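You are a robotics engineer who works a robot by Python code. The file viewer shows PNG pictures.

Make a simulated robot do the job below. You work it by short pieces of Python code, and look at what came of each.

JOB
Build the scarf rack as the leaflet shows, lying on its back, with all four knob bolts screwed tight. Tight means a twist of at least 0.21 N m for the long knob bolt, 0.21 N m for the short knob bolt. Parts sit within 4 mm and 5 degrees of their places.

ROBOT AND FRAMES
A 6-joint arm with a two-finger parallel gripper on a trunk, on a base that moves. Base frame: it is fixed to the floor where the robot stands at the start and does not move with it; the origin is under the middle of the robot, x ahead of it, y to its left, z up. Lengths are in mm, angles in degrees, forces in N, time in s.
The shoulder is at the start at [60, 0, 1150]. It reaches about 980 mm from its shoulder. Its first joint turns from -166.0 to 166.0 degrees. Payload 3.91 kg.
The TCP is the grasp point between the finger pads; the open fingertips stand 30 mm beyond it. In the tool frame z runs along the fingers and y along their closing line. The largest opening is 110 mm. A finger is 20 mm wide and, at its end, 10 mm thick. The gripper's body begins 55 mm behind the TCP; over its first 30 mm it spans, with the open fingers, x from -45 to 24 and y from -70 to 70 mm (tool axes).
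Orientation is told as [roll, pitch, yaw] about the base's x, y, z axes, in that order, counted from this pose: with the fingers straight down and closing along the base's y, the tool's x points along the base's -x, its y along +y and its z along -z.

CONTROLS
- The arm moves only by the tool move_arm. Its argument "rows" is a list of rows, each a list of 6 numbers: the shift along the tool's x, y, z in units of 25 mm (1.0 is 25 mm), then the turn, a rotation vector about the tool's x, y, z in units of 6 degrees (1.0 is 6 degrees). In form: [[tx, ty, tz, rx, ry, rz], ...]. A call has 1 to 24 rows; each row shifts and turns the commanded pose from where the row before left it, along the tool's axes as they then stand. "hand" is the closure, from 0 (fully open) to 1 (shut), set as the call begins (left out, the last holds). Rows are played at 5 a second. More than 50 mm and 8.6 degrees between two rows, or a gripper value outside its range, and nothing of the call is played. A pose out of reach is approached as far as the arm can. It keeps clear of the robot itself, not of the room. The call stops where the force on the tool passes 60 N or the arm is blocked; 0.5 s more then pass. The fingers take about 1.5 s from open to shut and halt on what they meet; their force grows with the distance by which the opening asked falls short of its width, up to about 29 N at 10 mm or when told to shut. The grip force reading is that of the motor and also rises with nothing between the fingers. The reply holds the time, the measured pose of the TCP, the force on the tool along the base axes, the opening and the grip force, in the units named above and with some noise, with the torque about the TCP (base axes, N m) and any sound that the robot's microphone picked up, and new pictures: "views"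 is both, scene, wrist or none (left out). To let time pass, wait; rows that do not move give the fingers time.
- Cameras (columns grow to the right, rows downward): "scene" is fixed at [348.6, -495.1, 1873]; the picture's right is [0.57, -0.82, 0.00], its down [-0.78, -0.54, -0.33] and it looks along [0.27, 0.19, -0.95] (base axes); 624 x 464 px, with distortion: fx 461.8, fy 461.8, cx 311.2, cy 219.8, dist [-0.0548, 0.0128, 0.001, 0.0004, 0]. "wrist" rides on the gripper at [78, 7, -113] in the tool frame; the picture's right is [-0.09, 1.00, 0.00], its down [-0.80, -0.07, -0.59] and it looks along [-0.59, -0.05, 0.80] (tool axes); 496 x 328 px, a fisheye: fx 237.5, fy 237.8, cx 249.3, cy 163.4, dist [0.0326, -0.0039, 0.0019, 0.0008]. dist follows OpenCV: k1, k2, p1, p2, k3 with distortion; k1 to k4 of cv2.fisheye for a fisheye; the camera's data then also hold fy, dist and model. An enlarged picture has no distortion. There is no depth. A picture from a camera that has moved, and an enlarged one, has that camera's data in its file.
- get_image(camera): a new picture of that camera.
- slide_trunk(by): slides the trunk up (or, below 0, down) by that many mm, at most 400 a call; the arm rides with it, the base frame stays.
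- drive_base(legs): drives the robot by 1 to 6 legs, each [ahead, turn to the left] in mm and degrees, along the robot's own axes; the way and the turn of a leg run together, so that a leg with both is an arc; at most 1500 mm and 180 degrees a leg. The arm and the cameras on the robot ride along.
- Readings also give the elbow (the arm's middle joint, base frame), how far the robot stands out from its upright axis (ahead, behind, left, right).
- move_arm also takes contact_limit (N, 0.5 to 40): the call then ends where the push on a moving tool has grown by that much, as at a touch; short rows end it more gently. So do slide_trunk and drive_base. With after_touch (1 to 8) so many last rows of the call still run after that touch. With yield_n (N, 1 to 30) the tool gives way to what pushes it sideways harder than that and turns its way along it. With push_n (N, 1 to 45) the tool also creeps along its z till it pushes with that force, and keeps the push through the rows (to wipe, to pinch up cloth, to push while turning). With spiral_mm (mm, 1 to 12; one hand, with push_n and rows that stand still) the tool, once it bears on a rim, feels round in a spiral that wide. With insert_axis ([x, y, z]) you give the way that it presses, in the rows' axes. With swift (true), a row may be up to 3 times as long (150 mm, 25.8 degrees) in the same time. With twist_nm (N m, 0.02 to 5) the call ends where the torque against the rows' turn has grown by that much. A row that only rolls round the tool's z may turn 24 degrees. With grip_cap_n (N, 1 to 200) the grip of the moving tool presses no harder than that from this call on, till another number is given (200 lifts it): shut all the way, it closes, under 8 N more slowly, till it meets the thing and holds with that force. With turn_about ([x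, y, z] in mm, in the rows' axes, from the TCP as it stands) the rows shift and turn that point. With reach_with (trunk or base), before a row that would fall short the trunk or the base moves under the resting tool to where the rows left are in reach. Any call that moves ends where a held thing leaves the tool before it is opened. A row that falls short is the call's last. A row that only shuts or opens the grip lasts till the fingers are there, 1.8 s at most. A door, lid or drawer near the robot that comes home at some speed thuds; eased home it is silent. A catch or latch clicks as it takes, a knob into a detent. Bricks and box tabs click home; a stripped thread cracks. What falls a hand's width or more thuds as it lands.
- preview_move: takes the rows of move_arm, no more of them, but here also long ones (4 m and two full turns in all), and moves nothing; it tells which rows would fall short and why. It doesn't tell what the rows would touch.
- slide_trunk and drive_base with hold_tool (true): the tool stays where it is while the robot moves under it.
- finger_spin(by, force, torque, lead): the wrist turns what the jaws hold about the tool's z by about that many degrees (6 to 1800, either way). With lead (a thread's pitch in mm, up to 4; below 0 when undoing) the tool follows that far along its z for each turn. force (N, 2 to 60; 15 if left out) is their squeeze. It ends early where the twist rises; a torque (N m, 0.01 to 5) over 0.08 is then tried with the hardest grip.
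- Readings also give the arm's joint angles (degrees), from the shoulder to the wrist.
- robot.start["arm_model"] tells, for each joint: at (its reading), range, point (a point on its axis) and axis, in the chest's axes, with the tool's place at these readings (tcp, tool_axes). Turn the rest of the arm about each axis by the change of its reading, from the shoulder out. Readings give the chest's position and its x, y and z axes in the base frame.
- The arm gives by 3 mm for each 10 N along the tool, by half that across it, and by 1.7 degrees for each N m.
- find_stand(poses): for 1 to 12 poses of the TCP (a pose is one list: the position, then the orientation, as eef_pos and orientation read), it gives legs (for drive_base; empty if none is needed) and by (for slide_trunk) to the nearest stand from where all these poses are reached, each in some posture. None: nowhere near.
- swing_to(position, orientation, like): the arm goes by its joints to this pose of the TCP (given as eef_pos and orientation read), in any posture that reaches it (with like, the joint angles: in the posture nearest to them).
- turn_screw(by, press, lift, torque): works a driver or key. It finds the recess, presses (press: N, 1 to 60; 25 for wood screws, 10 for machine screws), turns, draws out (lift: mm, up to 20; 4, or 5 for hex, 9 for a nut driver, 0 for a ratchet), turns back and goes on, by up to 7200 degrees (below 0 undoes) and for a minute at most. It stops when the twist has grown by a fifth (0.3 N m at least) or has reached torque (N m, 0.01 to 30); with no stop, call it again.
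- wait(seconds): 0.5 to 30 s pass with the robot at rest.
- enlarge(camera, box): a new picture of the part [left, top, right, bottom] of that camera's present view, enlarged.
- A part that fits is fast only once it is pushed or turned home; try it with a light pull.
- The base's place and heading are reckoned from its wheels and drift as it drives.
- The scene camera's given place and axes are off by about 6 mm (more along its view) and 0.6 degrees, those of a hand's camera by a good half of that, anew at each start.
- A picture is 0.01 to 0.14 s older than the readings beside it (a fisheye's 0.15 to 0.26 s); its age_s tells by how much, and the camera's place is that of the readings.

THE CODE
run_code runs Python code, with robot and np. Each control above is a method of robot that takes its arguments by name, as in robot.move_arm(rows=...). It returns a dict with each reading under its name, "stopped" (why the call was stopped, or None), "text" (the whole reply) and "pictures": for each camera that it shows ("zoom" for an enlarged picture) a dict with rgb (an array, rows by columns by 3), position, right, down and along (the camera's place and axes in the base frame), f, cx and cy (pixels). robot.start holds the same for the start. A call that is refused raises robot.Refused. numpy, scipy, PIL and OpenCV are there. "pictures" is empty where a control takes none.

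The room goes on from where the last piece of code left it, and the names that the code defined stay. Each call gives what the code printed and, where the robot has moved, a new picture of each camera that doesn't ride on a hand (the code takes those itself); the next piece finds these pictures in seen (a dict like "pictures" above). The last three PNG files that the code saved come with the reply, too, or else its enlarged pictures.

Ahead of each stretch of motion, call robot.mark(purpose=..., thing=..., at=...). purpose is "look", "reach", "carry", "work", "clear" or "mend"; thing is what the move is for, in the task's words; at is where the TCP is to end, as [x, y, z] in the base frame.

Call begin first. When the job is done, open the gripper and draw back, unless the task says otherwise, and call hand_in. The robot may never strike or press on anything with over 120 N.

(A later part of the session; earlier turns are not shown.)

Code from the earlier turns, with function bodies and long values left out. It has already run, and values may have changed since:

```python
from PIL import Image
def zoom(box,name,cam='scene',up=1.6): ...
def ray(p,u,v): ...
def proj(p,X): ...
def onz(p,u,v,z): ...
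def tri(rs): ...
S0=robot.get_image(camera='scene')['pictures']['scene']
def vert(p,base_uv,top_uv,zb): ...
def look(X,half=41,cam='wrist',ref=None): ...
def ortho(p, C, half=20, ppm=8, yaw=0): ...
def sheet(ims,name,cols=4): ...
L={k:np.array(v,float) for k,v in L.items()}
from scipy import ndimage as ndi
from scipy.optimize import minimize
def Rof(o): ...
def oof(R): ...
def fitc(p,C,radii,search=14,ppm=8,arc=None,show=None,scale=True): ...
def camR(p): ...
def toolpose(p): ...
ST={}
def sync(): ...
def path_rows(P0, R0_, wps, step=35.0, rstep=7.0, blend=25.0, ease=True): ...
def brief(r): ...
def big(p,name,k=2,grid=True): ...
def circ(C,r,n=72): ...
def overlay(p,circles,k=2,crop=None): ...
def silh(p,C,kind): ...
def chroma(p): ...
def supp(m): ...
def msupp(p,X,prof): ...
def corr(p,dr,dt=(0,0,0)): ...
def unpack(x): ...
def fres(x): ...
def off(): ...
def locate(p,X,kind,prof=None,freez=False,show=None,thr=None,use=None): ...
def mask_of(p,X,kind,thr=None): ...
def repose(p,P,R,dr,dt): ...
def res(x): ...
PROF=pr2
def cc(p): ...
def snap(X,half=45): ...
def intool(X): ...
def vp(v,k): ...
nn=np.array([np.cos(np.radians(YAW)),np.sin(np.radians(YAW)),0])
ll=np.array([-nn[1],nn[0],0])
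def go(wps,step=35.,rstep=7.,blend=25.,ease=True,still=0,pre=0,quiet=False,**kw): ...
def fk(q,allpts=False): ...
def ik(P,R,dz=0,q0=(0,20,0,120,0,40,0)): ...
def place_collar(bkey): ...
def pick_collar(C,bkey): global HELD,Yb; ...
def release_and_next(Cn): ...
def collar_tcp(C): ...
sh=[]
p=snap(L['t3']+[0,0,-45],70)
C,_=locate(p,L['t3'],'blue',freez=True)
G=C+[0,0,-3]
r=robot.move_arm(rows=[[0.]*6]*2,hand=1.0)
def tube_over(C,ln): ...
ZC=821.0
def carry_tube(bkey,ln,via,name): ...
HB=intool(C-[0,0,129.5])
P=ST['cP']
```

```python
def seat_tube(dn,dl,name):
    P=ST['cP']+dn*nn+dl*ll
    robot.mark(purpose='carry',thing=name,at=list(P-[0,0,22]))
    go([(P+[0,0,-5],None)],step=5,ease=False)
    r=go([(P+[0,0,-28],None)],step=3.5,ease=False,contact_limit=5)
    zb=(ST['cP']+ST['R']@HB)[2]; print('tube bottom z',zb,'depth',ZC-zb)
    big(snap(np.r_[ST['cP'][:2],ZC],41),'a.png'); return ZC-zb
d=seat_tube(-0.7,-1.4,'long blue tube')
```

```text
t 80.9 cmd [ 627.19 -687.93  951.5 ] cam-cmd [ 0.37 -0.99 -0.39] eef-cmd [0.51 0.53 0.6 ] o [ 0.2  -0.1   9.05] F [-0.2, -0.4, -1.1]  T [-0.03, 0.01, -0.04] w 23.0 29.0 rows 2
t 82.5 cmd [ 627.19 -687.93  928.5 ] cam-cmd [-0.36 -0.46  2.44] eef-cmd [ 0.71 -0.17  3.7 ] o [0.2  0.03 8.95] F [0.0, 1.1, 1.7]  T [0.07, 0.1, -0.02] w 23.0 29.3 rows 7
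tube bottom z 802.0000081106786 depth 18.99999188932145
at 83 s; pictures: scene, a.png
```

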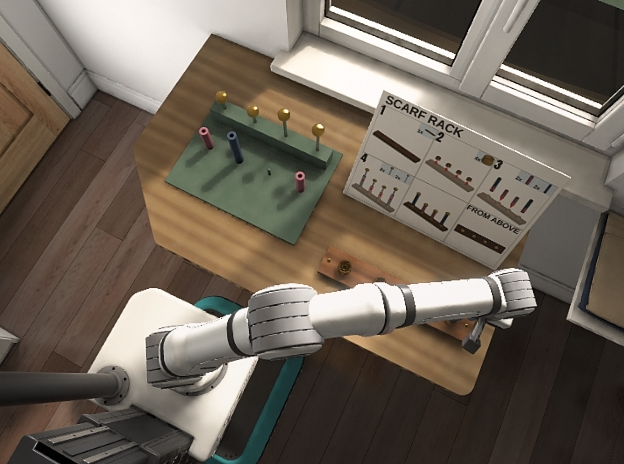

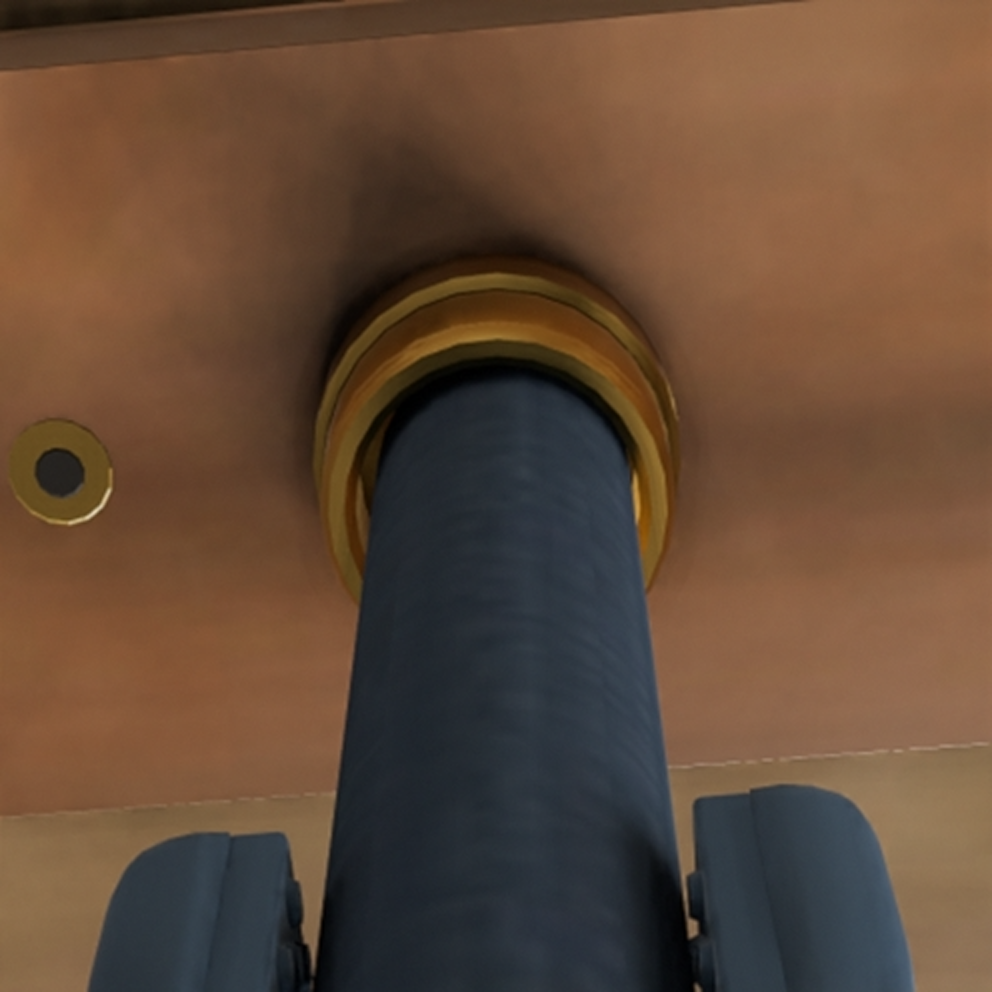

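```python
print(ST['r']['text'])
Ct=ST['cP']+[0,0,3]
p=snap(Ct+[0,0,-129*0.35],70); Image.fromarray(overlay(cc(p),[(Ct,10.5),(Ct-[0,0,129],11.5)],2)).save('a.png')
zoom([245,150,295,190],'b.png')
```

```text
clock: 82.5
eef_pos: [627.9, -688.1, 932.2]
orientation: [0.1, 0.0, 9.0]
contact_force: [0.0, 1.1, 1.7]
wrist_torque: [0.07, 0.1, -0.02]
grip_width: 23.0
gripper_force: 29.3
joint angles: [56.6, 31.9, 0.0, 77.1, 0.1, 71.1, -56.0]
elbow: [382.4, -424.2, 1220.6]
joints allow a turn about the tool's z of: [220.0, -110.0]
trunk travel left (down, up): [-326.0, 284.0]
robot x, y, heading: [155.2, -256.3, 9.5]
stands out: [447.0, 260.0, 263.0, 562.0]
chest position: [155.4, -255.3, 901.7]
chest axes: [[0.986, 0.167, 0.0], [-0.167, 0.986, 0.0], [0.0, 0.0, 1.0]]
at 83 s; pictures: a.png, b.png
```

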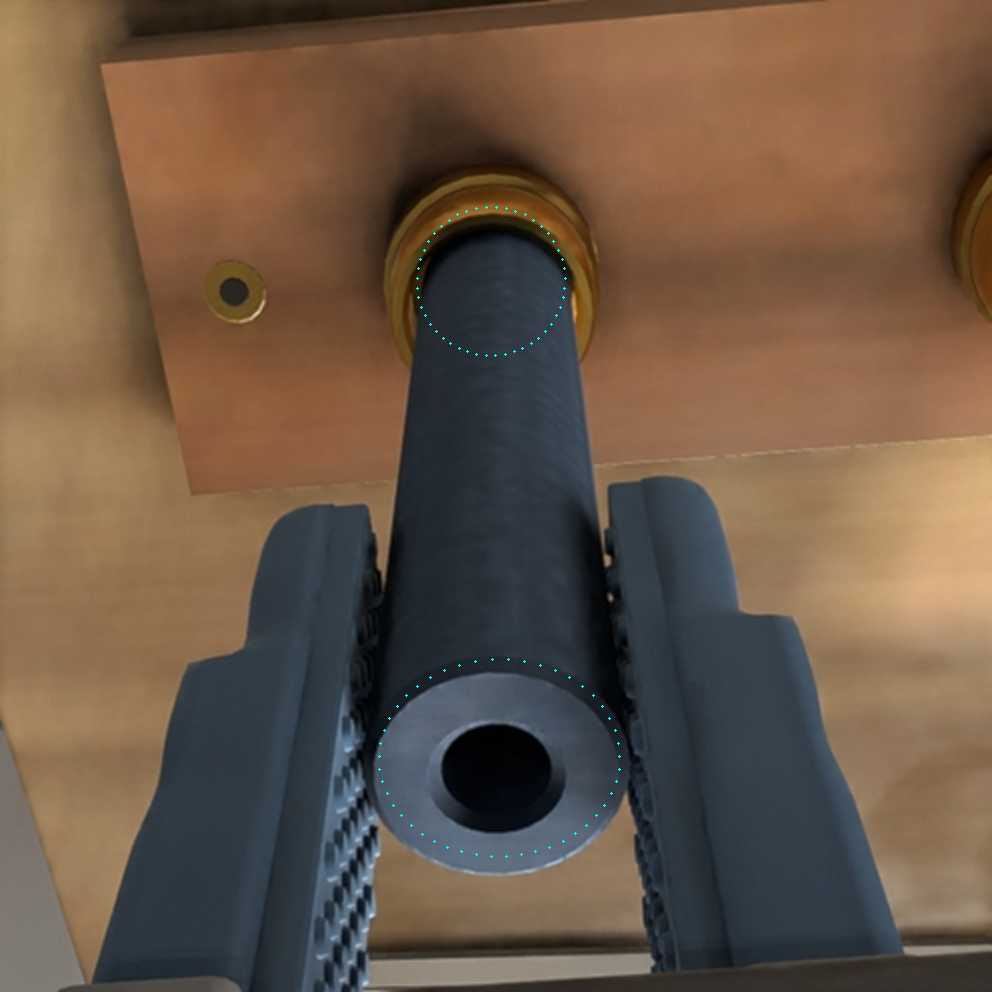

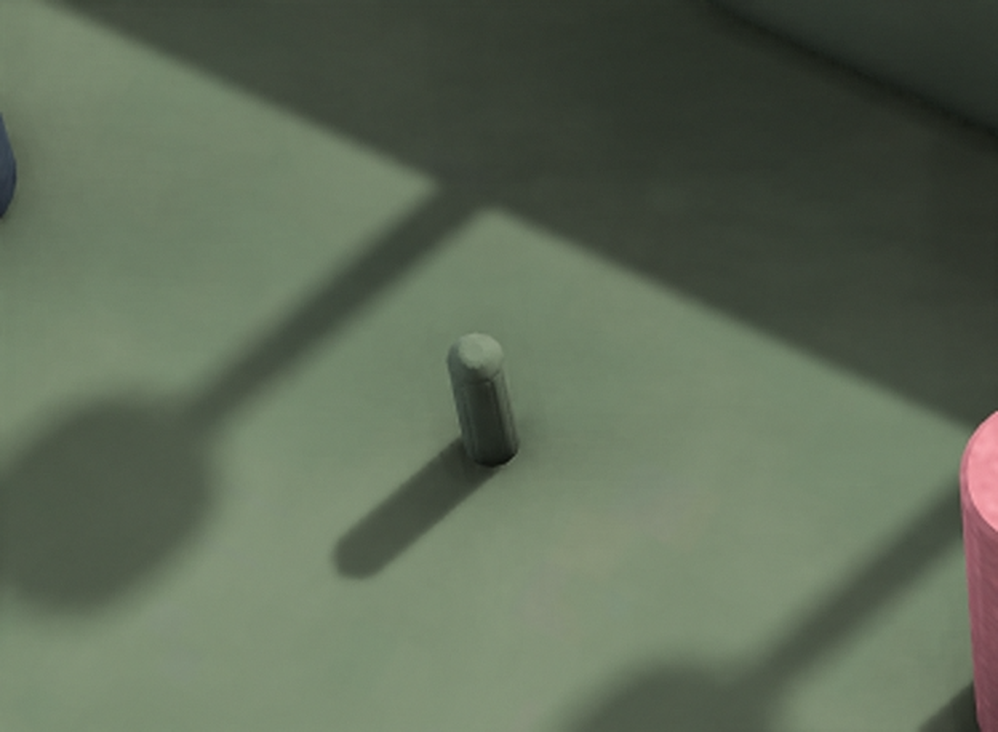

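```python
robot.mark(purpose='clear',thing='long blue tube',at=list(ST['cP']+[0,0,50]))
r=robot.move_arm(rows=[[0.]*6]*2,hand=0.56); print(sync(),r['eef_pos'],r['contact_force'],ST['cP'])
ST['cP'][2]=(ST['P'][2]+r['eef_pos'][2])/2+0.4
Ct=np.r_[ST['cP'][:2],936.5]
p=snap(Ct+[0,0,-129*0.35],70); Image.fromarray(overlay(cc(p),[(Ct,10.5),(Ct-[0,0,115.5],11.5)],2)).save('a.png')
```

```text
(array([ 627.04, -687.18,  928.42]), array([ 0.18, -0.03,  8.98])) [628.4, -687.4, 928.5] [0.2, 0.0, -0.8] [ 627.19 -687.93  928.5 ]
at 84 s; pictures: scene, a.png
```

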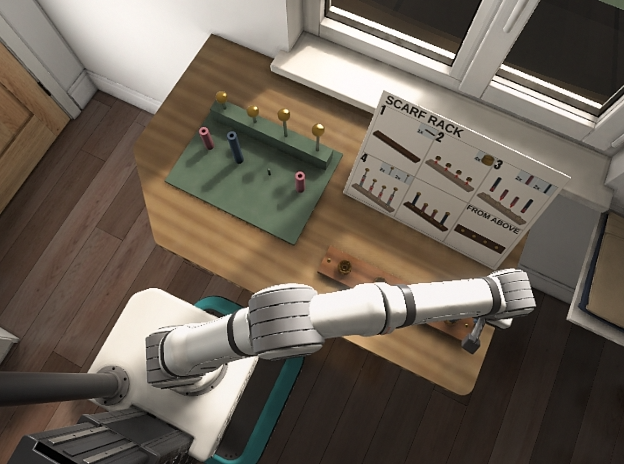

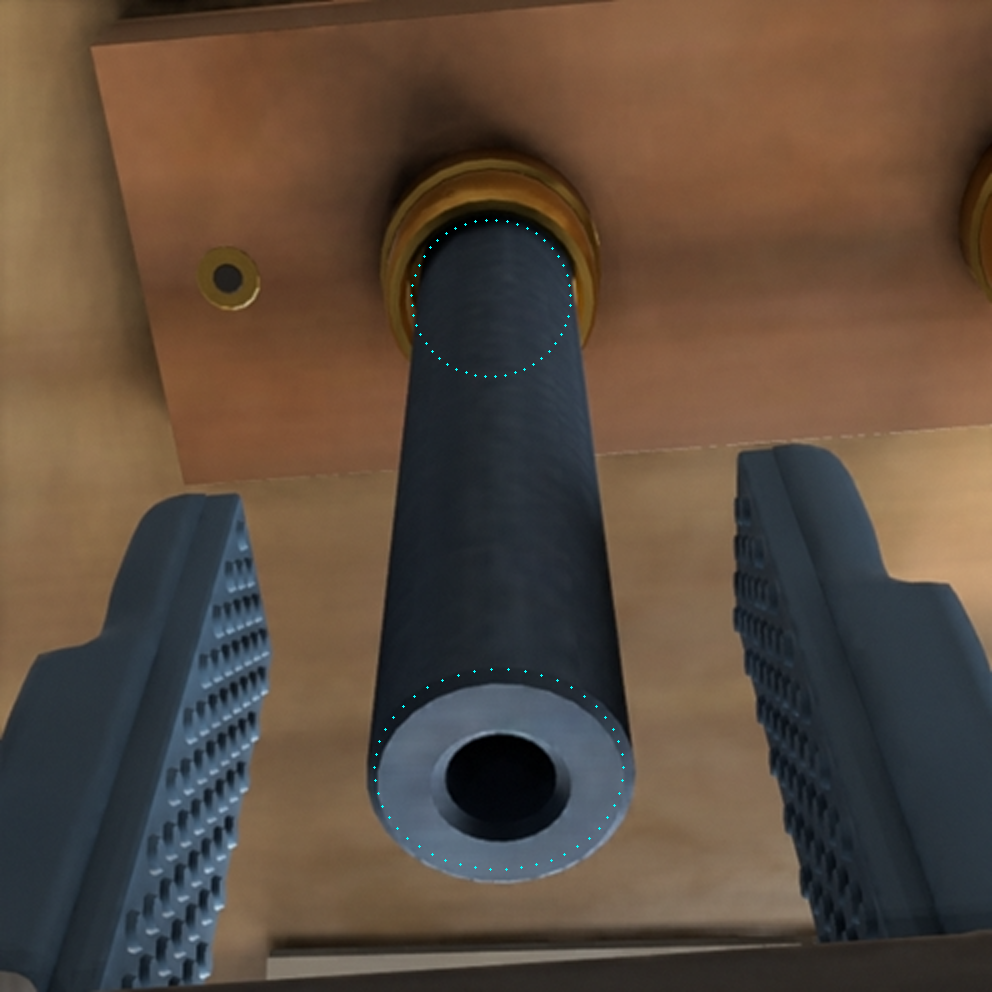

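```python
o,d=ray(S0,385,91); Bc=onz(S0,343,192,786); tt=np.linspace(700,1200,501); X=o+tt[:,None]*d
i=np.argmin(abs((X-Bc)@ll)); print('leaflet',Bc@nn,Bc@ll,X[i]@nn,X[i][2])
TOP={'b4':np.r_[ST['cP'][:2],937.5]}
def reach_tube(k,kind,via,name):
    G=L[k]+[0,0,2]
    robot.mark(purpose='reach',thing=name,at=list(G))
    go(via+[(G+[0,0,58]-45*ll-15*nn,None),(G+[0,0,43],None)],blend=25,step=45,still=3)
    sh=[]; p=snap(L[k]+[0,0,-35],60); C,e=locate(p,L[k],kind,freez=True,show=sh); print(C,e,locate(p,L[k],kind),L[k])
    sh.append(ST['pic']['rgb']); sheet(sh,'a.png',3); return C
P=ST['cP']
C=reach_tube('t4','pink',[(P+[0,0,68],None),(np.array([625,-400,985.]),None)],'short pink tube')
```

```text
leaflet 706.234216738372 -420.27647848720346 921.4328217250661 944.1339535745734
t 87.0 cmd [ 701.75 -215.48  909.17] cam-cmd [-1.6   1.55  1.65] eef-cmd [-0.05  1.48  0.43] o [ 0.15 -0.03  8.99] F [-0.1, -0.1, -0.6] [-0.04, 0.09, -0.04] T [0.02, -0.02, 0.04] w 49.1 0.1 rows 17
[ 701.93 -215.83  866.54] 0.56 (array([ 703.  , -215.68,  864.17]), 1.29) [ 701.75 -215.48  864.17]
at 87 s; pictures: scene, a.png
```

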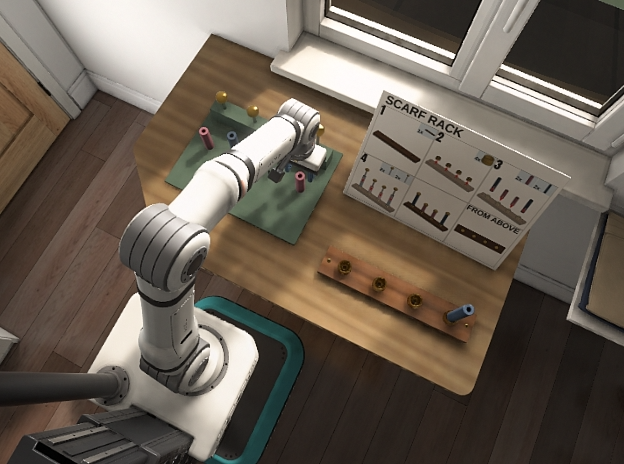

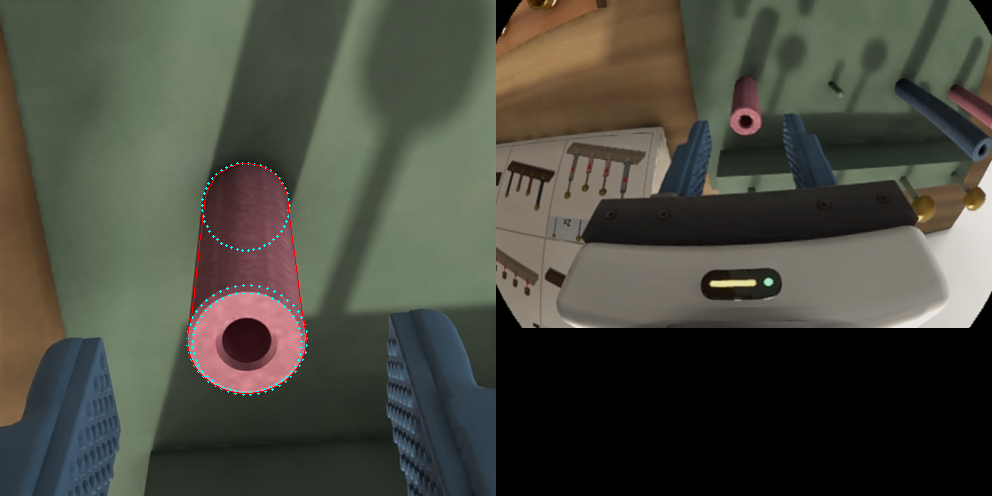

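```python
def edgefit(p,C,circles,arc=(-100,100),search=4,sig=1.0):
    q=cc(p); g=np.log(ndi.gaussian_filter(q['rgb'].astype(np.float32),(sig,sig,0))+12)
    gx=np.gradient(g,axis=1); gy=np.gradient(g,axis=0)
    a0=np.arctan2(*(q['position']-C)[[1,0]]); t=a0+np.radians(np.arange(arc[0],arc[1]+1,3.))
    U=np.stack([np.cos(t),np.sin(t),0*t],1)
    def sc(d):
        s_=0
        for dz,r_ in circles:
            X=C+[d[0],d[1],dz]+U*r_; a=proj(q,X); n_=proj(q,X+U*.1)-a; n_/=np.linalg.norm(n_,axis=1,keepdims=True)
            e=sum((ndi.map_coordinates(gx[...,c],a.T[::-1],order=1)*n_[:,0]+ndi.map_coordinates(gy[...,c],a.T[::-1],order=1)*n_[:,1])**2 for c in range(3))
            s_+=np.mean(e**.3)
        return s_
    gs=np.arange(-search,search+.01,.25); S_=np.array([[sc((a,b)) for b in gs] for a in gs]); i=np.unravel_index(S_.argmax(),S_.shape)
    x=minimize(lambda d:-sc(d),[gs[i[0]],gs[i[1]]],method='Nelder-Mead',options={'xatol':.02,'initial_simplex':np.array([gs[i[0]],gs[i[1]]])+np.array([[0,0],[.15,0],[0,.15]])}).x
    return C+[x[0],x[1],0]
CCIRC=[(-20.4,16.67),(-13.9,16.67),(-13.1,15.5),(0,13.0)]
def measure_tube(bkey):
    Xb=ST['cP']+ST['R']@HB; Cc=np.r_[L[bkey][:2],ZC]; p=snap(Cc,41)
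    Xb2=edgefit(p,Xb+[0,0,1],[(0,11.5)],arc=(-75,75),search=3); Cc2=edgefit(p,Cc,CCIRC,search=3)
    Image.fromarray(overlay(cc(p),[(Xb2,11.5)]+[(Cc2+[0,0,dz],r_) for dz,r_ in CCIRC],2)).save('a.png')
    d=Cc2-Xb2; print('tube end',Xb2-Xb,'collar',Cc2,'shift n,l',d@nn,d@ll); return d@nn,d@ll,Cc2
def grip_tube(C,dz,ln,name):
    global HB
    G=C+[0,0,dz]; robot.mark(purpose='reach',thing=name,at=list(G))
    go([(G,None)],step=25)
    r=robot.move_arm(rows=[[0.]*6],hand=1.0); print('grip',r['grip_width'],r['gripper_force'],r['contact_force']); sync()
    assert 21<r['grip_width']<25
    HB=intool(C-[0,0,ln])
def carry_tube(bkey,via,name):
    B=L[bkey]; T=np.r_[B[:2],ZC+9]-ST['R']@HB
    robot.mark(purpose='carry',thing=name,at=list(T-[0,0,22]))
    go(via+[(T+[0,0,22]+20*ll,None),(T,None)],blend=20,step=42,still=3)
    return measure_tube(bkey)
grip_tube(C,4,79.5,'short pink tube'); P=ST['cP']
dn,dl,Cc=carry_tube('b3',[(P+[0,0,62],None)],'short pink tube')
```

```text
t 88.1 cmd [ 701.93 -215.83  870.54] cam-cmd [ 0.32  0.53 -0.86] eef-cmd [ 0.27  0.83 -0.14] o [0.18 0.07 9.05] F [0.3, 0.2, 0.4]  T [0.03, -0.01, 0.02] w 49.1 0.2 rows 3
grip 22.6 28.6 [0.2, -0.2, -0.1]
t 92.3 cmd [ 614.  -598.6  913.5] cam-cmd [-0.49  0.57 -0.97] eef-cmd [ 0.5  2.3 -0.4] o [0.14 0.04 9.02] F [-0.4, 0.4, -0.9] [0.28, -0.18, -0.17] T [0.03, -0.02, -0.01] w 22.6 29.1 rows 16
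tube end [-1.03 -0.05  1.  ] collar [ 614.26 -599.85  821.  ] shift n,l 1.0281984857555035 -1.3231626090525928
at 92 s; pictures: scene, a.png
```

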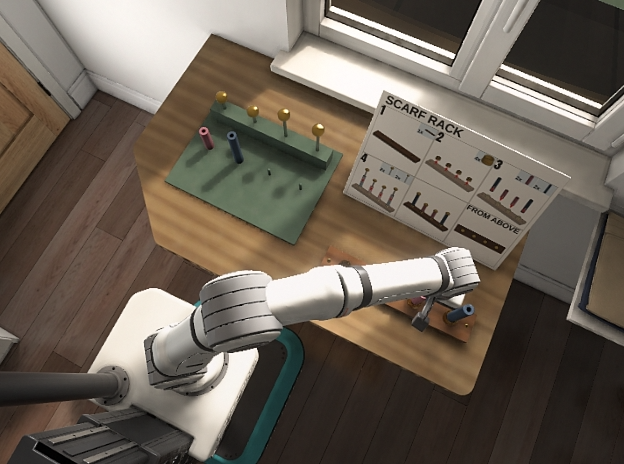

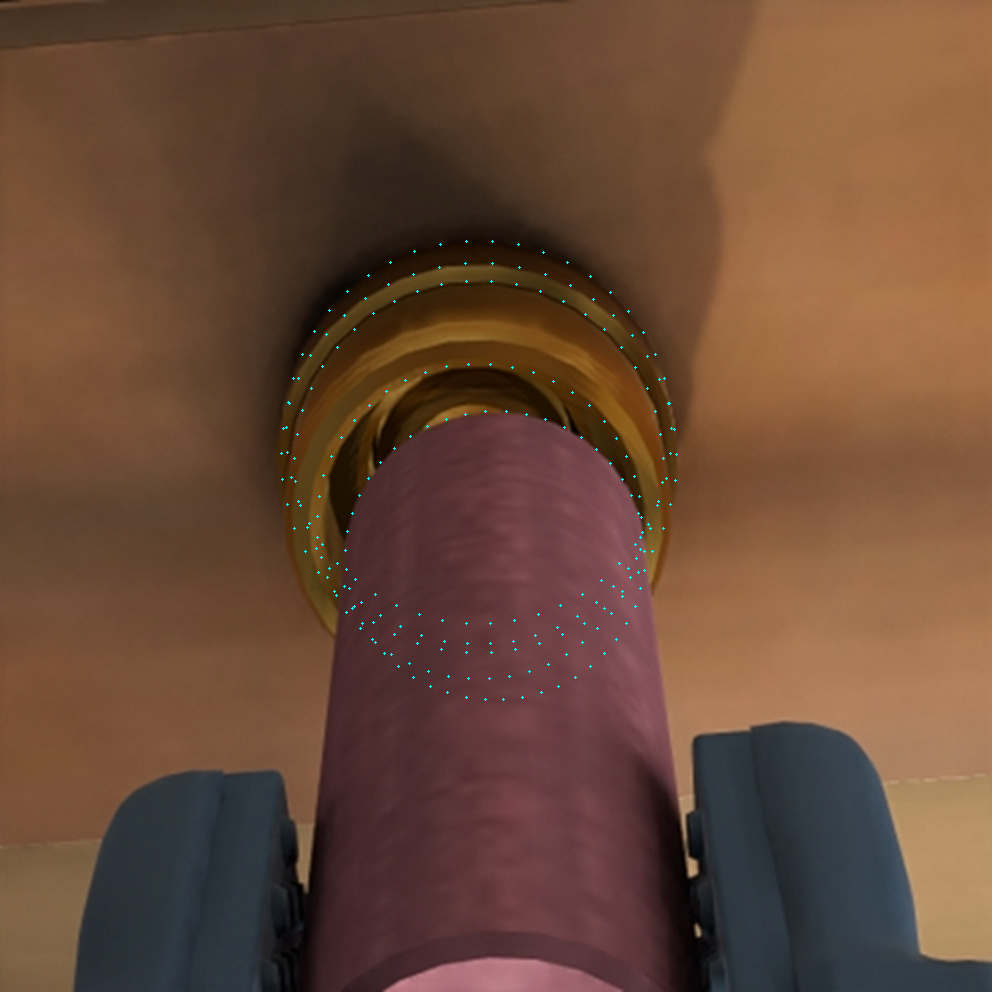

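```python
def seat_tube(dn,dl,name):
    P=ST['cP']+dn*nn+dl*ll
    robot.mark(purpose='carry',thing=name,at=list(P-[0,0,22]))
    go([(P+[0,0,-5],None)],step=5,ease=False)
    r=go([(P+[0,0,-27],None)],step=3.5,ease=False,contact_limit=4,still=2)
    zb=(ST['P']+ST['R']@HB)[2]; print('tube bottom z',zb,'depth',ZC-zb)
    big(snap(np.r_[ST['cP'][:2],ZC],41),'a.png',1); return ZC-zb
d=seat_tube(0.7,-1.3,'short pink tube')
```

```text
t 93.0 cmd [ 614.89 -599.77  908.5 ] cam-cmd [ 0.23 -0.52 -1.19] eef-cmd [ 2.01 -0.03 -1.9 ] o [0.21 0.12 9.03] F [-0.1, -0.2, 0.3]  T [0.04, 0.01, 0.03] w 22.6 28.8 rows 2
t 95.2 cmd [ 614.89 -599.77  891.  ] cam-cmd [ 0.79  0.4  -1.19] eef-cmd [ 1.21  1.17 -1.6 ] o [0.15 0.05 9.05] F [-0.1, 0.4, 0.6]  T [-0.04, -0.01, -0.03] w 22.6 28.8 rows 9
   STOP stopped in row 8: the force on the tool changed by as much as was asked; the commanded pose now lies on the row's line, as far along as the tool got
tube bottom z 806.3109251158899 depth 14.689074884110141
at 95 s; pictures: scene, a.png
```

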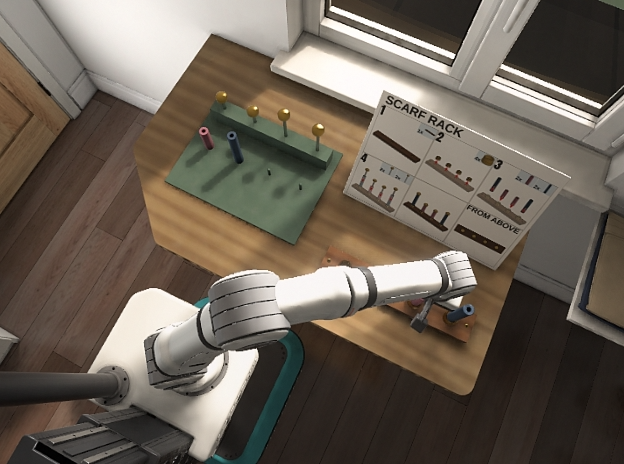

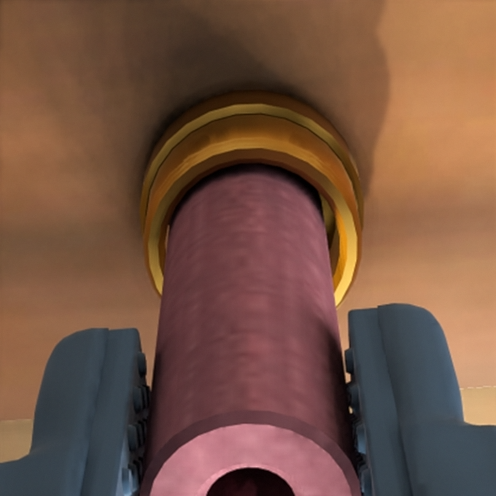

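```python
def NL(n,l,z): return n*nn+l*ll+[0,0,z]
def let_go(name,bkey,ztop):
    robot.mark(purpose='clear',thing=name,at=list(ST['cP']+[0,0,50]))
    r=robot.move_arm(rows=[[0.]*6],hand=0.58); sync(); TOP[bkey]=np.r_[ST['cP'][:2],ztop]
    print('released',r['grip_width'],ST['P']-ST['cP'],np.array(r['eef_pos'])-ST['cP'])
def reach_tube(k,kind,via,name):
    G=L[k]+[0,0,2]
    robot.mark(purpose='reach',thing=name,at=list(G))
    go(via+[(G+[0,0,43],None)],blend=25,step=45,still=3)
    sh=[]; p=snap(L[k]+[0,0,-35],65); C,e=locate(p,L[k],kind,freez=True,show=sh); print(C,e,locate(p,L[k],kind),L[k])
    sh.append(ST['pic']['rgb']); sheet(sh,'a.png',3); return C
L['b3'][:2]=Cc[:2]
let_go('short pink tube','b3',887.3)
L['t1']=np.array([665.5,54.5,866.5]); P=ST['cP']; l1=L['t1']@ll
C=reach_tube('t1','pink',[(P+[0,0,62],None),(NL(600,l1-25,935),None)],'short pink tube')
```

```text
released 45.6 [ 0.86  0.41 -1.51] [ 1.31  1.17 -1.9 ]
t 100.5 cmd [665.5  54.5 911.5] cam-cmd [-0.3   1.12  1.15] eef-cmd [1.3 2.3 0.5] o [ 0.08 -0.05  8.97] F [0.2, 0.8, -0.1] [0.38, 0.31, -0.14] T [0.04, -0.01, -0.01] w 45.6 0.0 rows 21
[664.62  51.24 866.4 ] 0.45 (array([664.58,  51.24, 866.5 ]), 0.45) [665.5  54.5 866.5]
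at 101 s; pictures: scene, a.png
```

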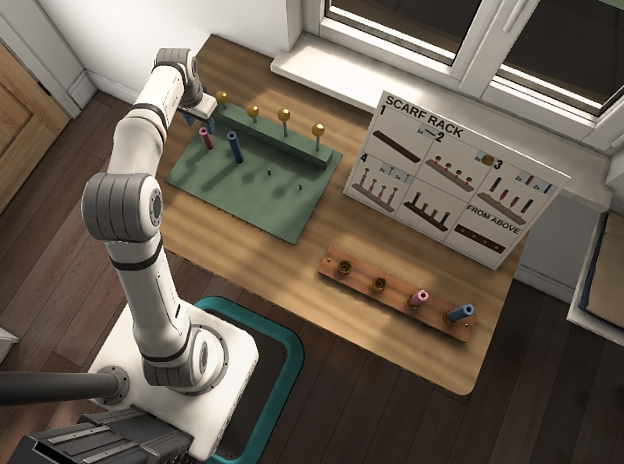

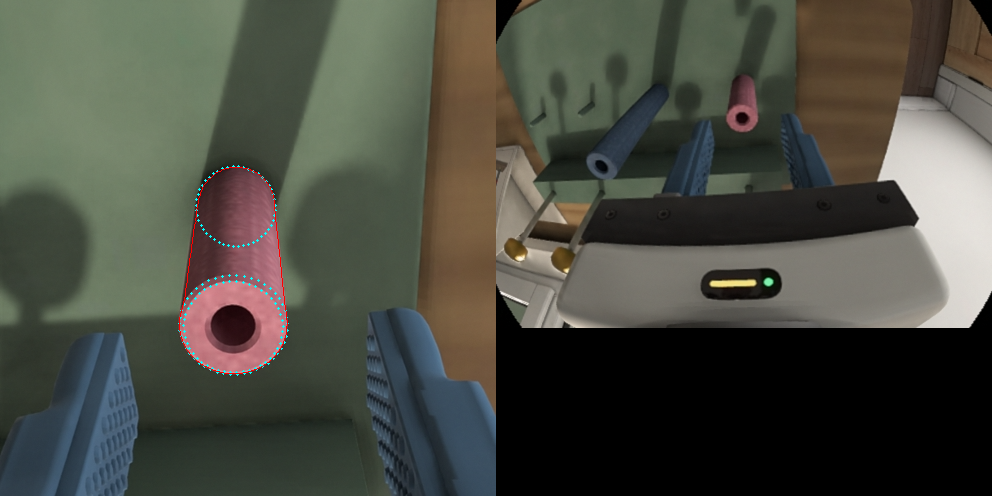

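```python
KV={'kA':[snap(np.array([799,-203,932.]),41)]}
grip_tube(C,4,79.5,'short pink tube'); P=ST['cP']
dn,dl,Cc=carry_tube('b2',[(P+[0,0,62],None),(NL(603,P@ll-30,935),None)],'short pink tube')
```

```text
t 101.6 cmd [664.62  51.24 870.4 ] cam-cmd [0.24 0.77 0.45] eef-cmd [ 1.28  1.86 -0.5 ] o [ 0.17 -0.05  9.06] F [-0.1, 0.7, 0.1]  T [0.01, 0.0, -0.03] w 45.6 0.1 rows 3
grip 22.6 29.4 [-0.5, 0.2, 0.8]
t 106.6 cmd [ 601.6  -509.48  913.5 ] cam-cmd [-1.26  1.17 -4.23] eef-cmd [ 1.7   2.78 -3.6 ] o [0.16 0.23 8.97] F [0.0, -0.1, -0.5] [-0.08, 0.33, -0.07] T [0.0, 0.0, -0.01] w 22.6 28.9 rows 20
tube end [-0.42  0.23  1.  ] collar [ 601.13 -512.49  821.  ] shift n,l -0.17177106458980387 -3.213453418184925
at 107 s; pictures: scene, a.png
```

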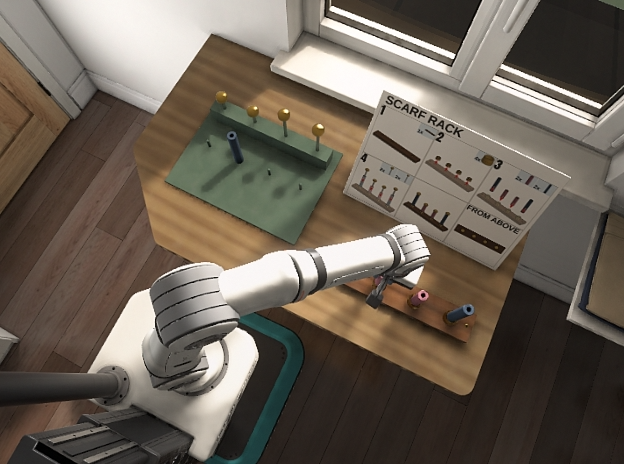

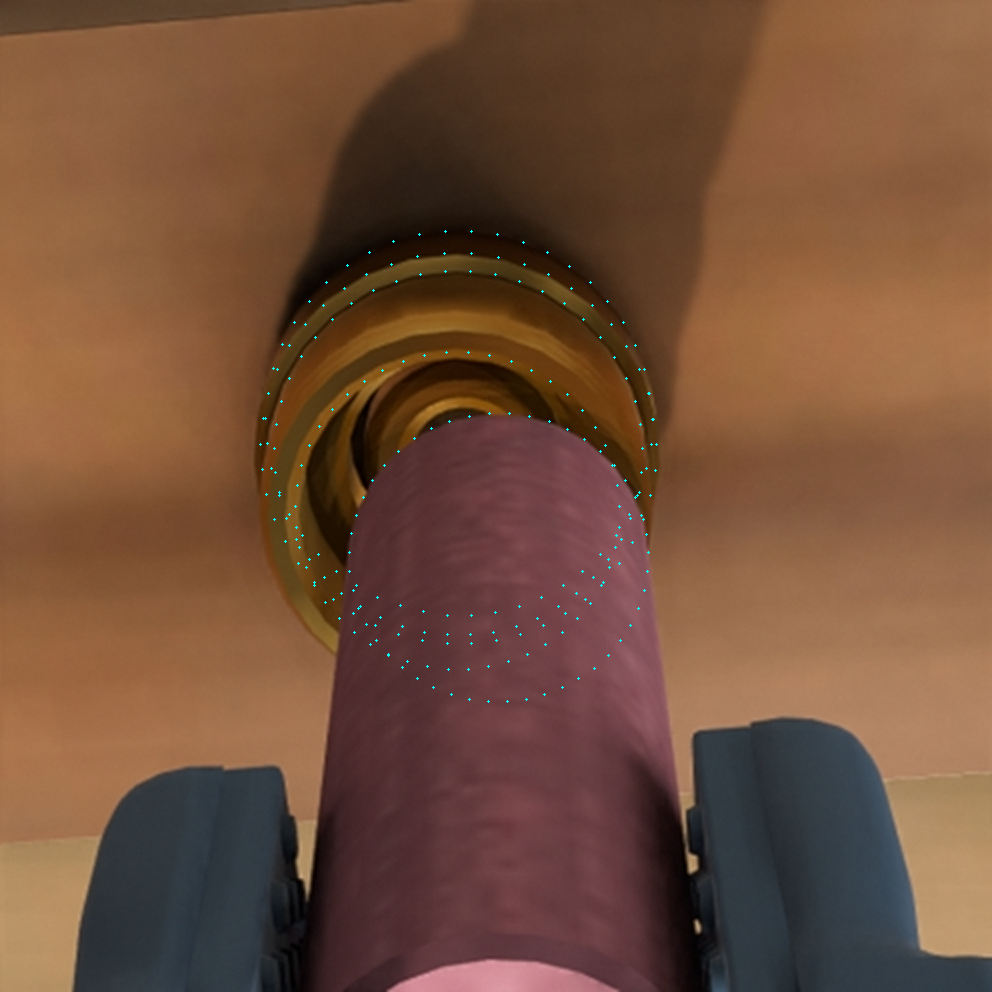

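```python
print(ST['r']['chest position'])
Cc=np.r_[L['b2'][:2],ZC+3]; p=snap(Cc,41); Cc=edgefit(p,Cc+[0,-2,0],CCIRC,search=3)
Xb=ST['cP']+ST['R']@HB+[-0.3,0.2,0]; d=Cc-Xb; print(Cc,d@nn,d@ll)
def seat_tube(dn,dl,name,first=4):
    P=ST['cP']+dn*nn+dl*ll
    robot.mark(purpose='carry',thing=name,at=list(P-[0,0,22]))
    go([(P+[0,0,-first],None)],step=5,ease=False)
    r=go([(P+[0,0,-27],None)],step=3.5,ease=False,contact_limit=4,still=2)
    zb=(ST['P']+ST['R']@HB)[2]; print('tube bottom z',zb,'depth',ZC-zb)
    big(snap(np.r_[ST['cP'][:2],ZC],41),'a.png',1); return ZC-zb
d=seat_tube(d@nn,d@ll,'short pink tube',first=2)
```

```text
[155.4, -255.4, 901.7]
[ 600.38 -512.76  824.  ] -1.0729772059156426 -3.320817026124024
t 107.1 cmd [ 601.06 -512.93  911.5 ] cam-cmd [ 0.47  1.74 -1.52] eef-cmd [ 1.94  1.93 -3.9 ] o [0.15 0.08 9.12] F [0.0, -0.7, -0.6]  T [-0.02, -0.04, 0.0] w 22.6 29.0 rows 1
t 108.7 cmd [ 601.06 -512.93  902.31] cam-cmd [ 0.59  0.38 -1.52] eef-cmd [ 1.24  0.03 -3.21] o [0.13 0.07 9.02] F [0.0, -0.1, -0.2]  T [0.03, 0.01, -0.03] w 22.6 28.7 rows 10
   STOP stopped in row 5: the force on the tool changed by as much as was asked; the commanded pose now lies on the row's line, as far along as the tool got
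tube bottom z 817.2828466139582 depth 3.7171533860417867
at 109 s; pictures: scene, a.png
```

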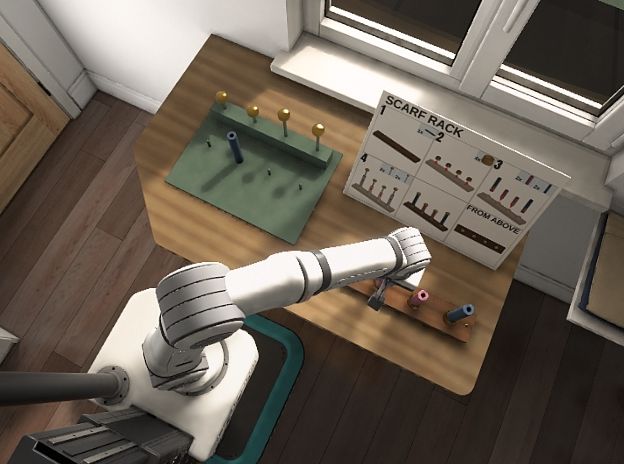

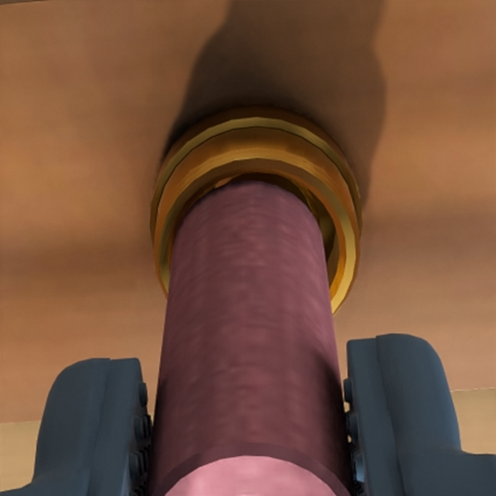

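```python
Xb=ST['cP']+ST['R']@HB; Cc=np.r_[Cc[:2],Xb[2]+2]; p=snap(Cc,41)
Xb2=edgefit(p,Xb+[0,0,1],[(0,11.5)],arc=(-70,70),search=2); Cc2=edgefit(p,Cc,CCIRC,search=3)
Image.fromarray(overlay(cc(p),[(Xb2,11.5)]+[(Cc2+[0,0,dz],r_) for dz,r_ in CCIRC],2)).save('a.png')
d=Cc2-Xb2; print('tube end',Xb2-Xb,'collar',Cc2,'shift n,l',d@nn,d@ll)
```

```text
tube end [-0.37  0.21  1.  ] collar [ 600.17 -511.84  820.81] shift n,l -0.2157491024729874 0.9619945084689596
at 109 s; pictures: a.png
```

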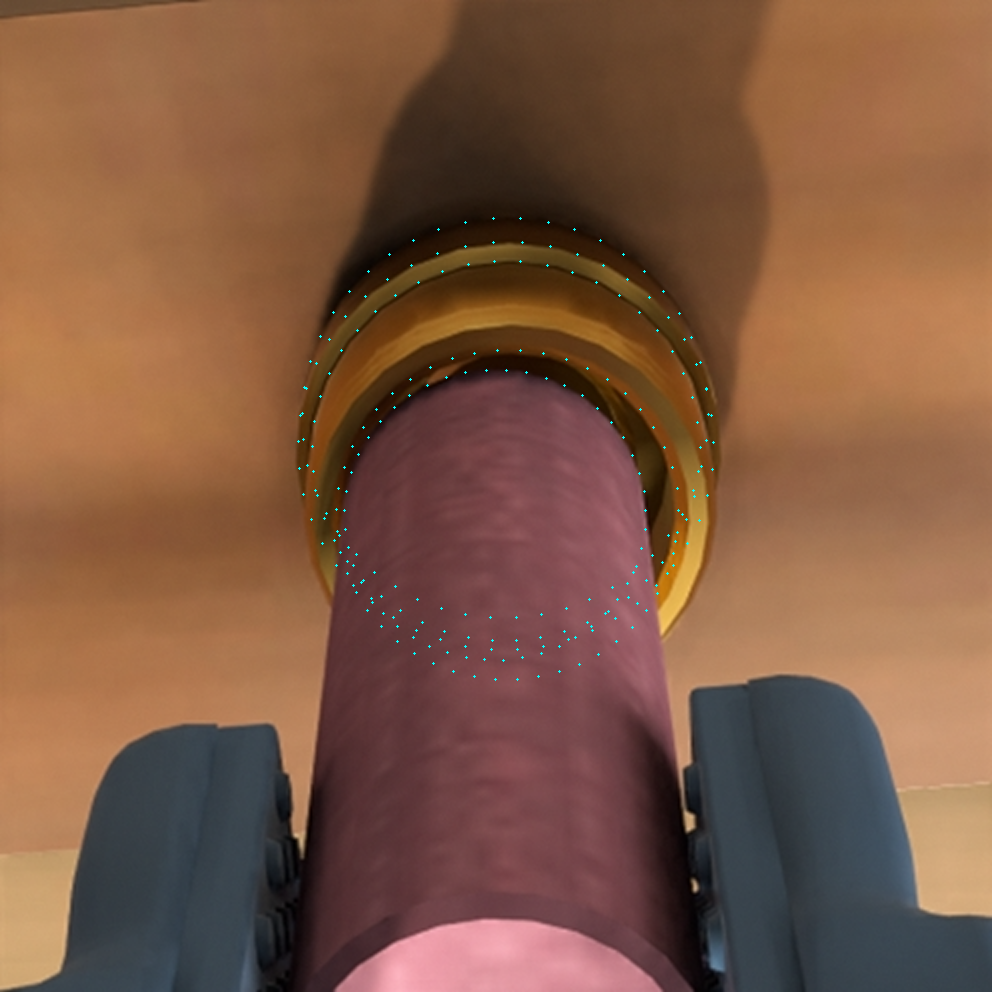

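```python
P=ST['cP']+0.9*ll-0.3*nn
robot.mark(purpose='carry',thing='short pink tube',at=list(P-[0,0,12]))
r=go([(P+[0,0,-1],None),(P+[0,0,-16],None)],step=2.5,blend=0.1,ease=False,contact_limit=6,still=2); ST['cP'][:2]=P[:2]
zb=(ST['P']+ST['R']@HB)[2]; print('tube bottom z',zb,'depth',ZC-zb)
big(snap(np.r_[ST['cP'][:2],ZC],41),'a.png',1)
```

```text
t 110.7 cmd [ 600.77 -512.36  891.57] cam-cmd [-0.29  0.62 -1.49] eef-cmd [ 2.03  0.16 -1.97] o [0.13 0.   9.08] F [-0.3, 0.5, 1.7]  T [0.03, -0.01, 0.03] w 22.6 29.3 rows 9
   STOP stopped in row 8: the force on the tool changed by as much as was asked; the commanded pose now lies on the row's line, as far along as the tool got
tube bottom z 806.5802551641781 depth 14.419744835821916
at 111 s; pictures: scene, a.png
```

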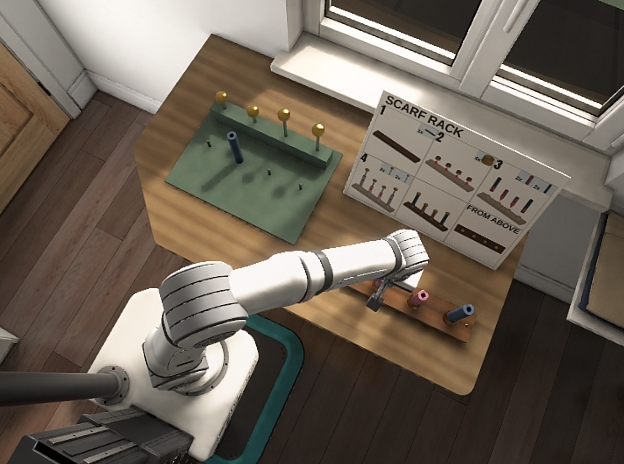

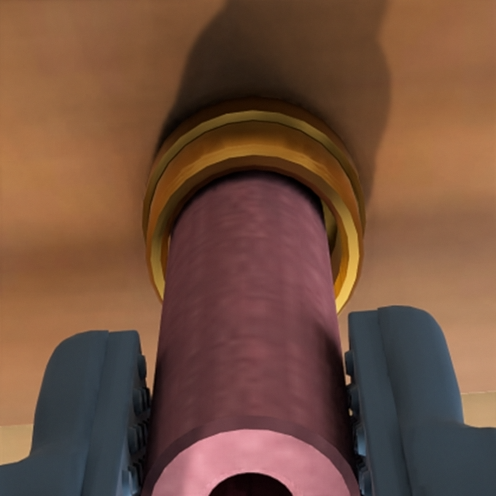

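```python
L['b2'][:2]=Cc2[:2]
let_go('short pink tube','b2',887.3)
L['t2']=np.array([677.2,-36.5,916.5]); P=ST['cP']; l2=L['t2']@ll
C=reach_tube('t2','blue',[(P+[0,0,62],None),(NL(645,l2-45,978),None)],'long blue tube')
KV['kB']=[snap(np.array([799,-203,932.]),41),snap(np.array([762,68,882.]),41)]
```

```text
released 45.7 [-0.17  0.35 -1.7 ] [ 2.18 -0.11 -2.27]
t 114.9 cmd [677.2 -36.5 961.5] cam-cmd [ 2.34 -0.37  1.65] eef-cmd [ 3.9 -0.1  1.3] o [0.2  0.02 8.97] F [-0.3, 0.0, 0.2] [0.23, 0.35, 0.03] T [-0.01, -0.02, -0.01] w 45.7 0.1 rows 17
[674.67 -35.74 915.09] 0.68 (array([674.05, -35.82, 916.5 ]), 0.99) [677.2 -36.5 916.5]
at 115 s; pictures: scene, a.png
```

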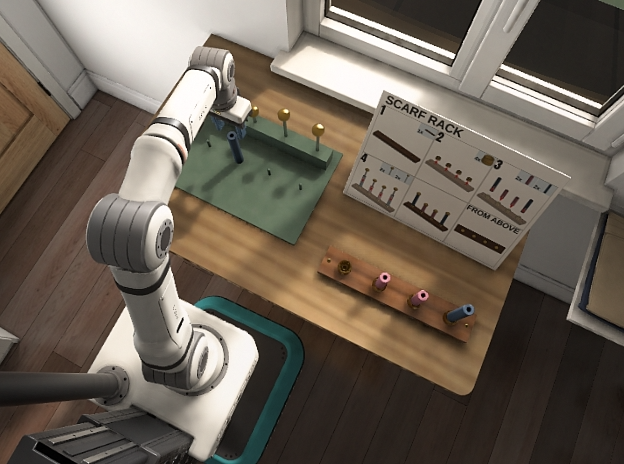

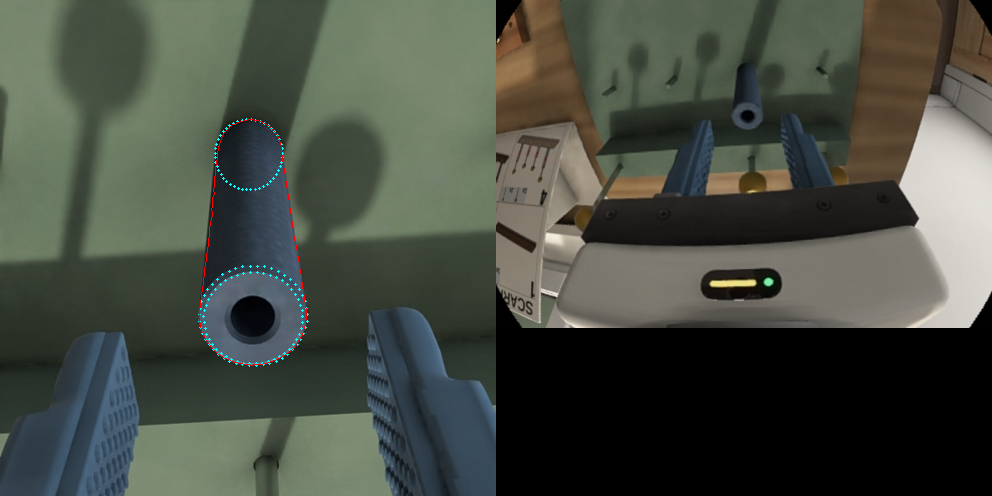

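```python
def drift():
    r=ST['r']; return ((ST['P']-ST['cP'])+(np.array(r['eef_pos'])-ST['cP']-[1.5,0.7,-0.5]))/2-[-0.3,0.1,-0.7]
print(drift()); C=C+0.7*drift()
grip_tube(C,-3,129.5,'long blue tube'); P=ST['cP']
L['b1'][:2]=[587.0,-422.3]
dn,dl,Cc=carry_tube('b1',[(P+[0,0,66],None)],'long blue tube'); print(drift())
```

```text
[ 2.67 -0.68  2.42]
t 116.2 cmd [676.54 -36.22 913.79] cam-cmd [ 0.88 -0.51  1.68] eef-cmd [ 2.56 -0.28  0.91] o [0.19 0.08 9.1 ] F [-0.3, -0.6, -0.2]  T [0.04, 0.03, 0.03] w 45.7 0.0 rows 4
grip 23.0 29.0 [-0.3, 0.9, -0.1]
t 120.2 cmd [ 587.  -422.3  956.5] cam-cmd [ 0.13 -0.63 -1.05] eef-cmd [ 1.  -0.8 -0.7] o [0.14 0.03 9.09] F [-0.3, -0.2, 0.0] [0.08, -0.19, -0.3] T [-0.01, -0.02, 0.0] w 23.0 29.1 rows 16
tube end [-1.77 -0.18  1.  ] collar [ 587.25 -420.91  821.  ] shift n,l 2.3290281083962983 1.1015117831305712
[ 0.12 -1.17  0.07]
at 120 s; pictures: scene, a.png
```

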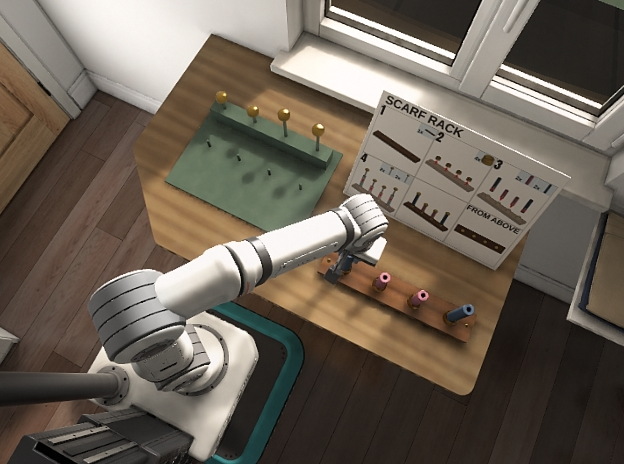

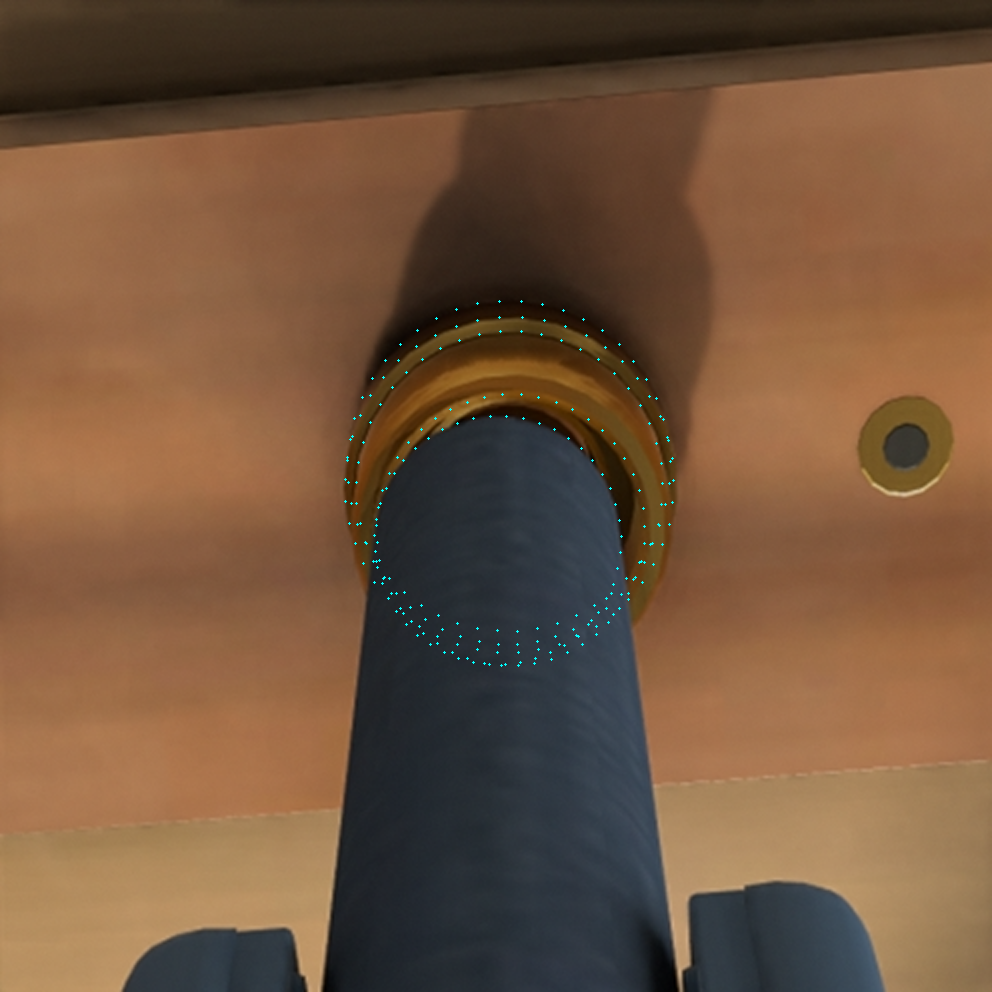

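```python
d=seat_tube(1.8,0.8,'long blue tube',first=3)
```

```text
t 120.7 cmd [ 588.65 -421.23  953.5 ] cam-cmd [ 0.2  -1.07 -0.31] eef-cmd [ 2.75  0.33 -1.7 ] o [0.17 0.06 9.01] F [-0.2, -0.3, -1.4]  T [-0.01, 0.02, 0.01] w 23.0 28.6 rows 1
t 122.7 cmd [ 588.65 -421.23  934.49] cam-cmd [ 0.63 -0.61 -0.31] eef-cmd [ 3.35  0.13 -1.09] o [0.11 0.01 9.05] F [-0.4, -0.1, 1.1]  T [-0.03, 0.02, 0.03] w 23.0 29.1 rows 9
   STOP stopped in row 7: the force on the tool changed by as much as was asked; the commanded pose now lies on the row's line, as far along as the tool got
tube bottom z 807.678780931544 depth 13.321219068456003
at 123 s; pictures: scene, a.png
```

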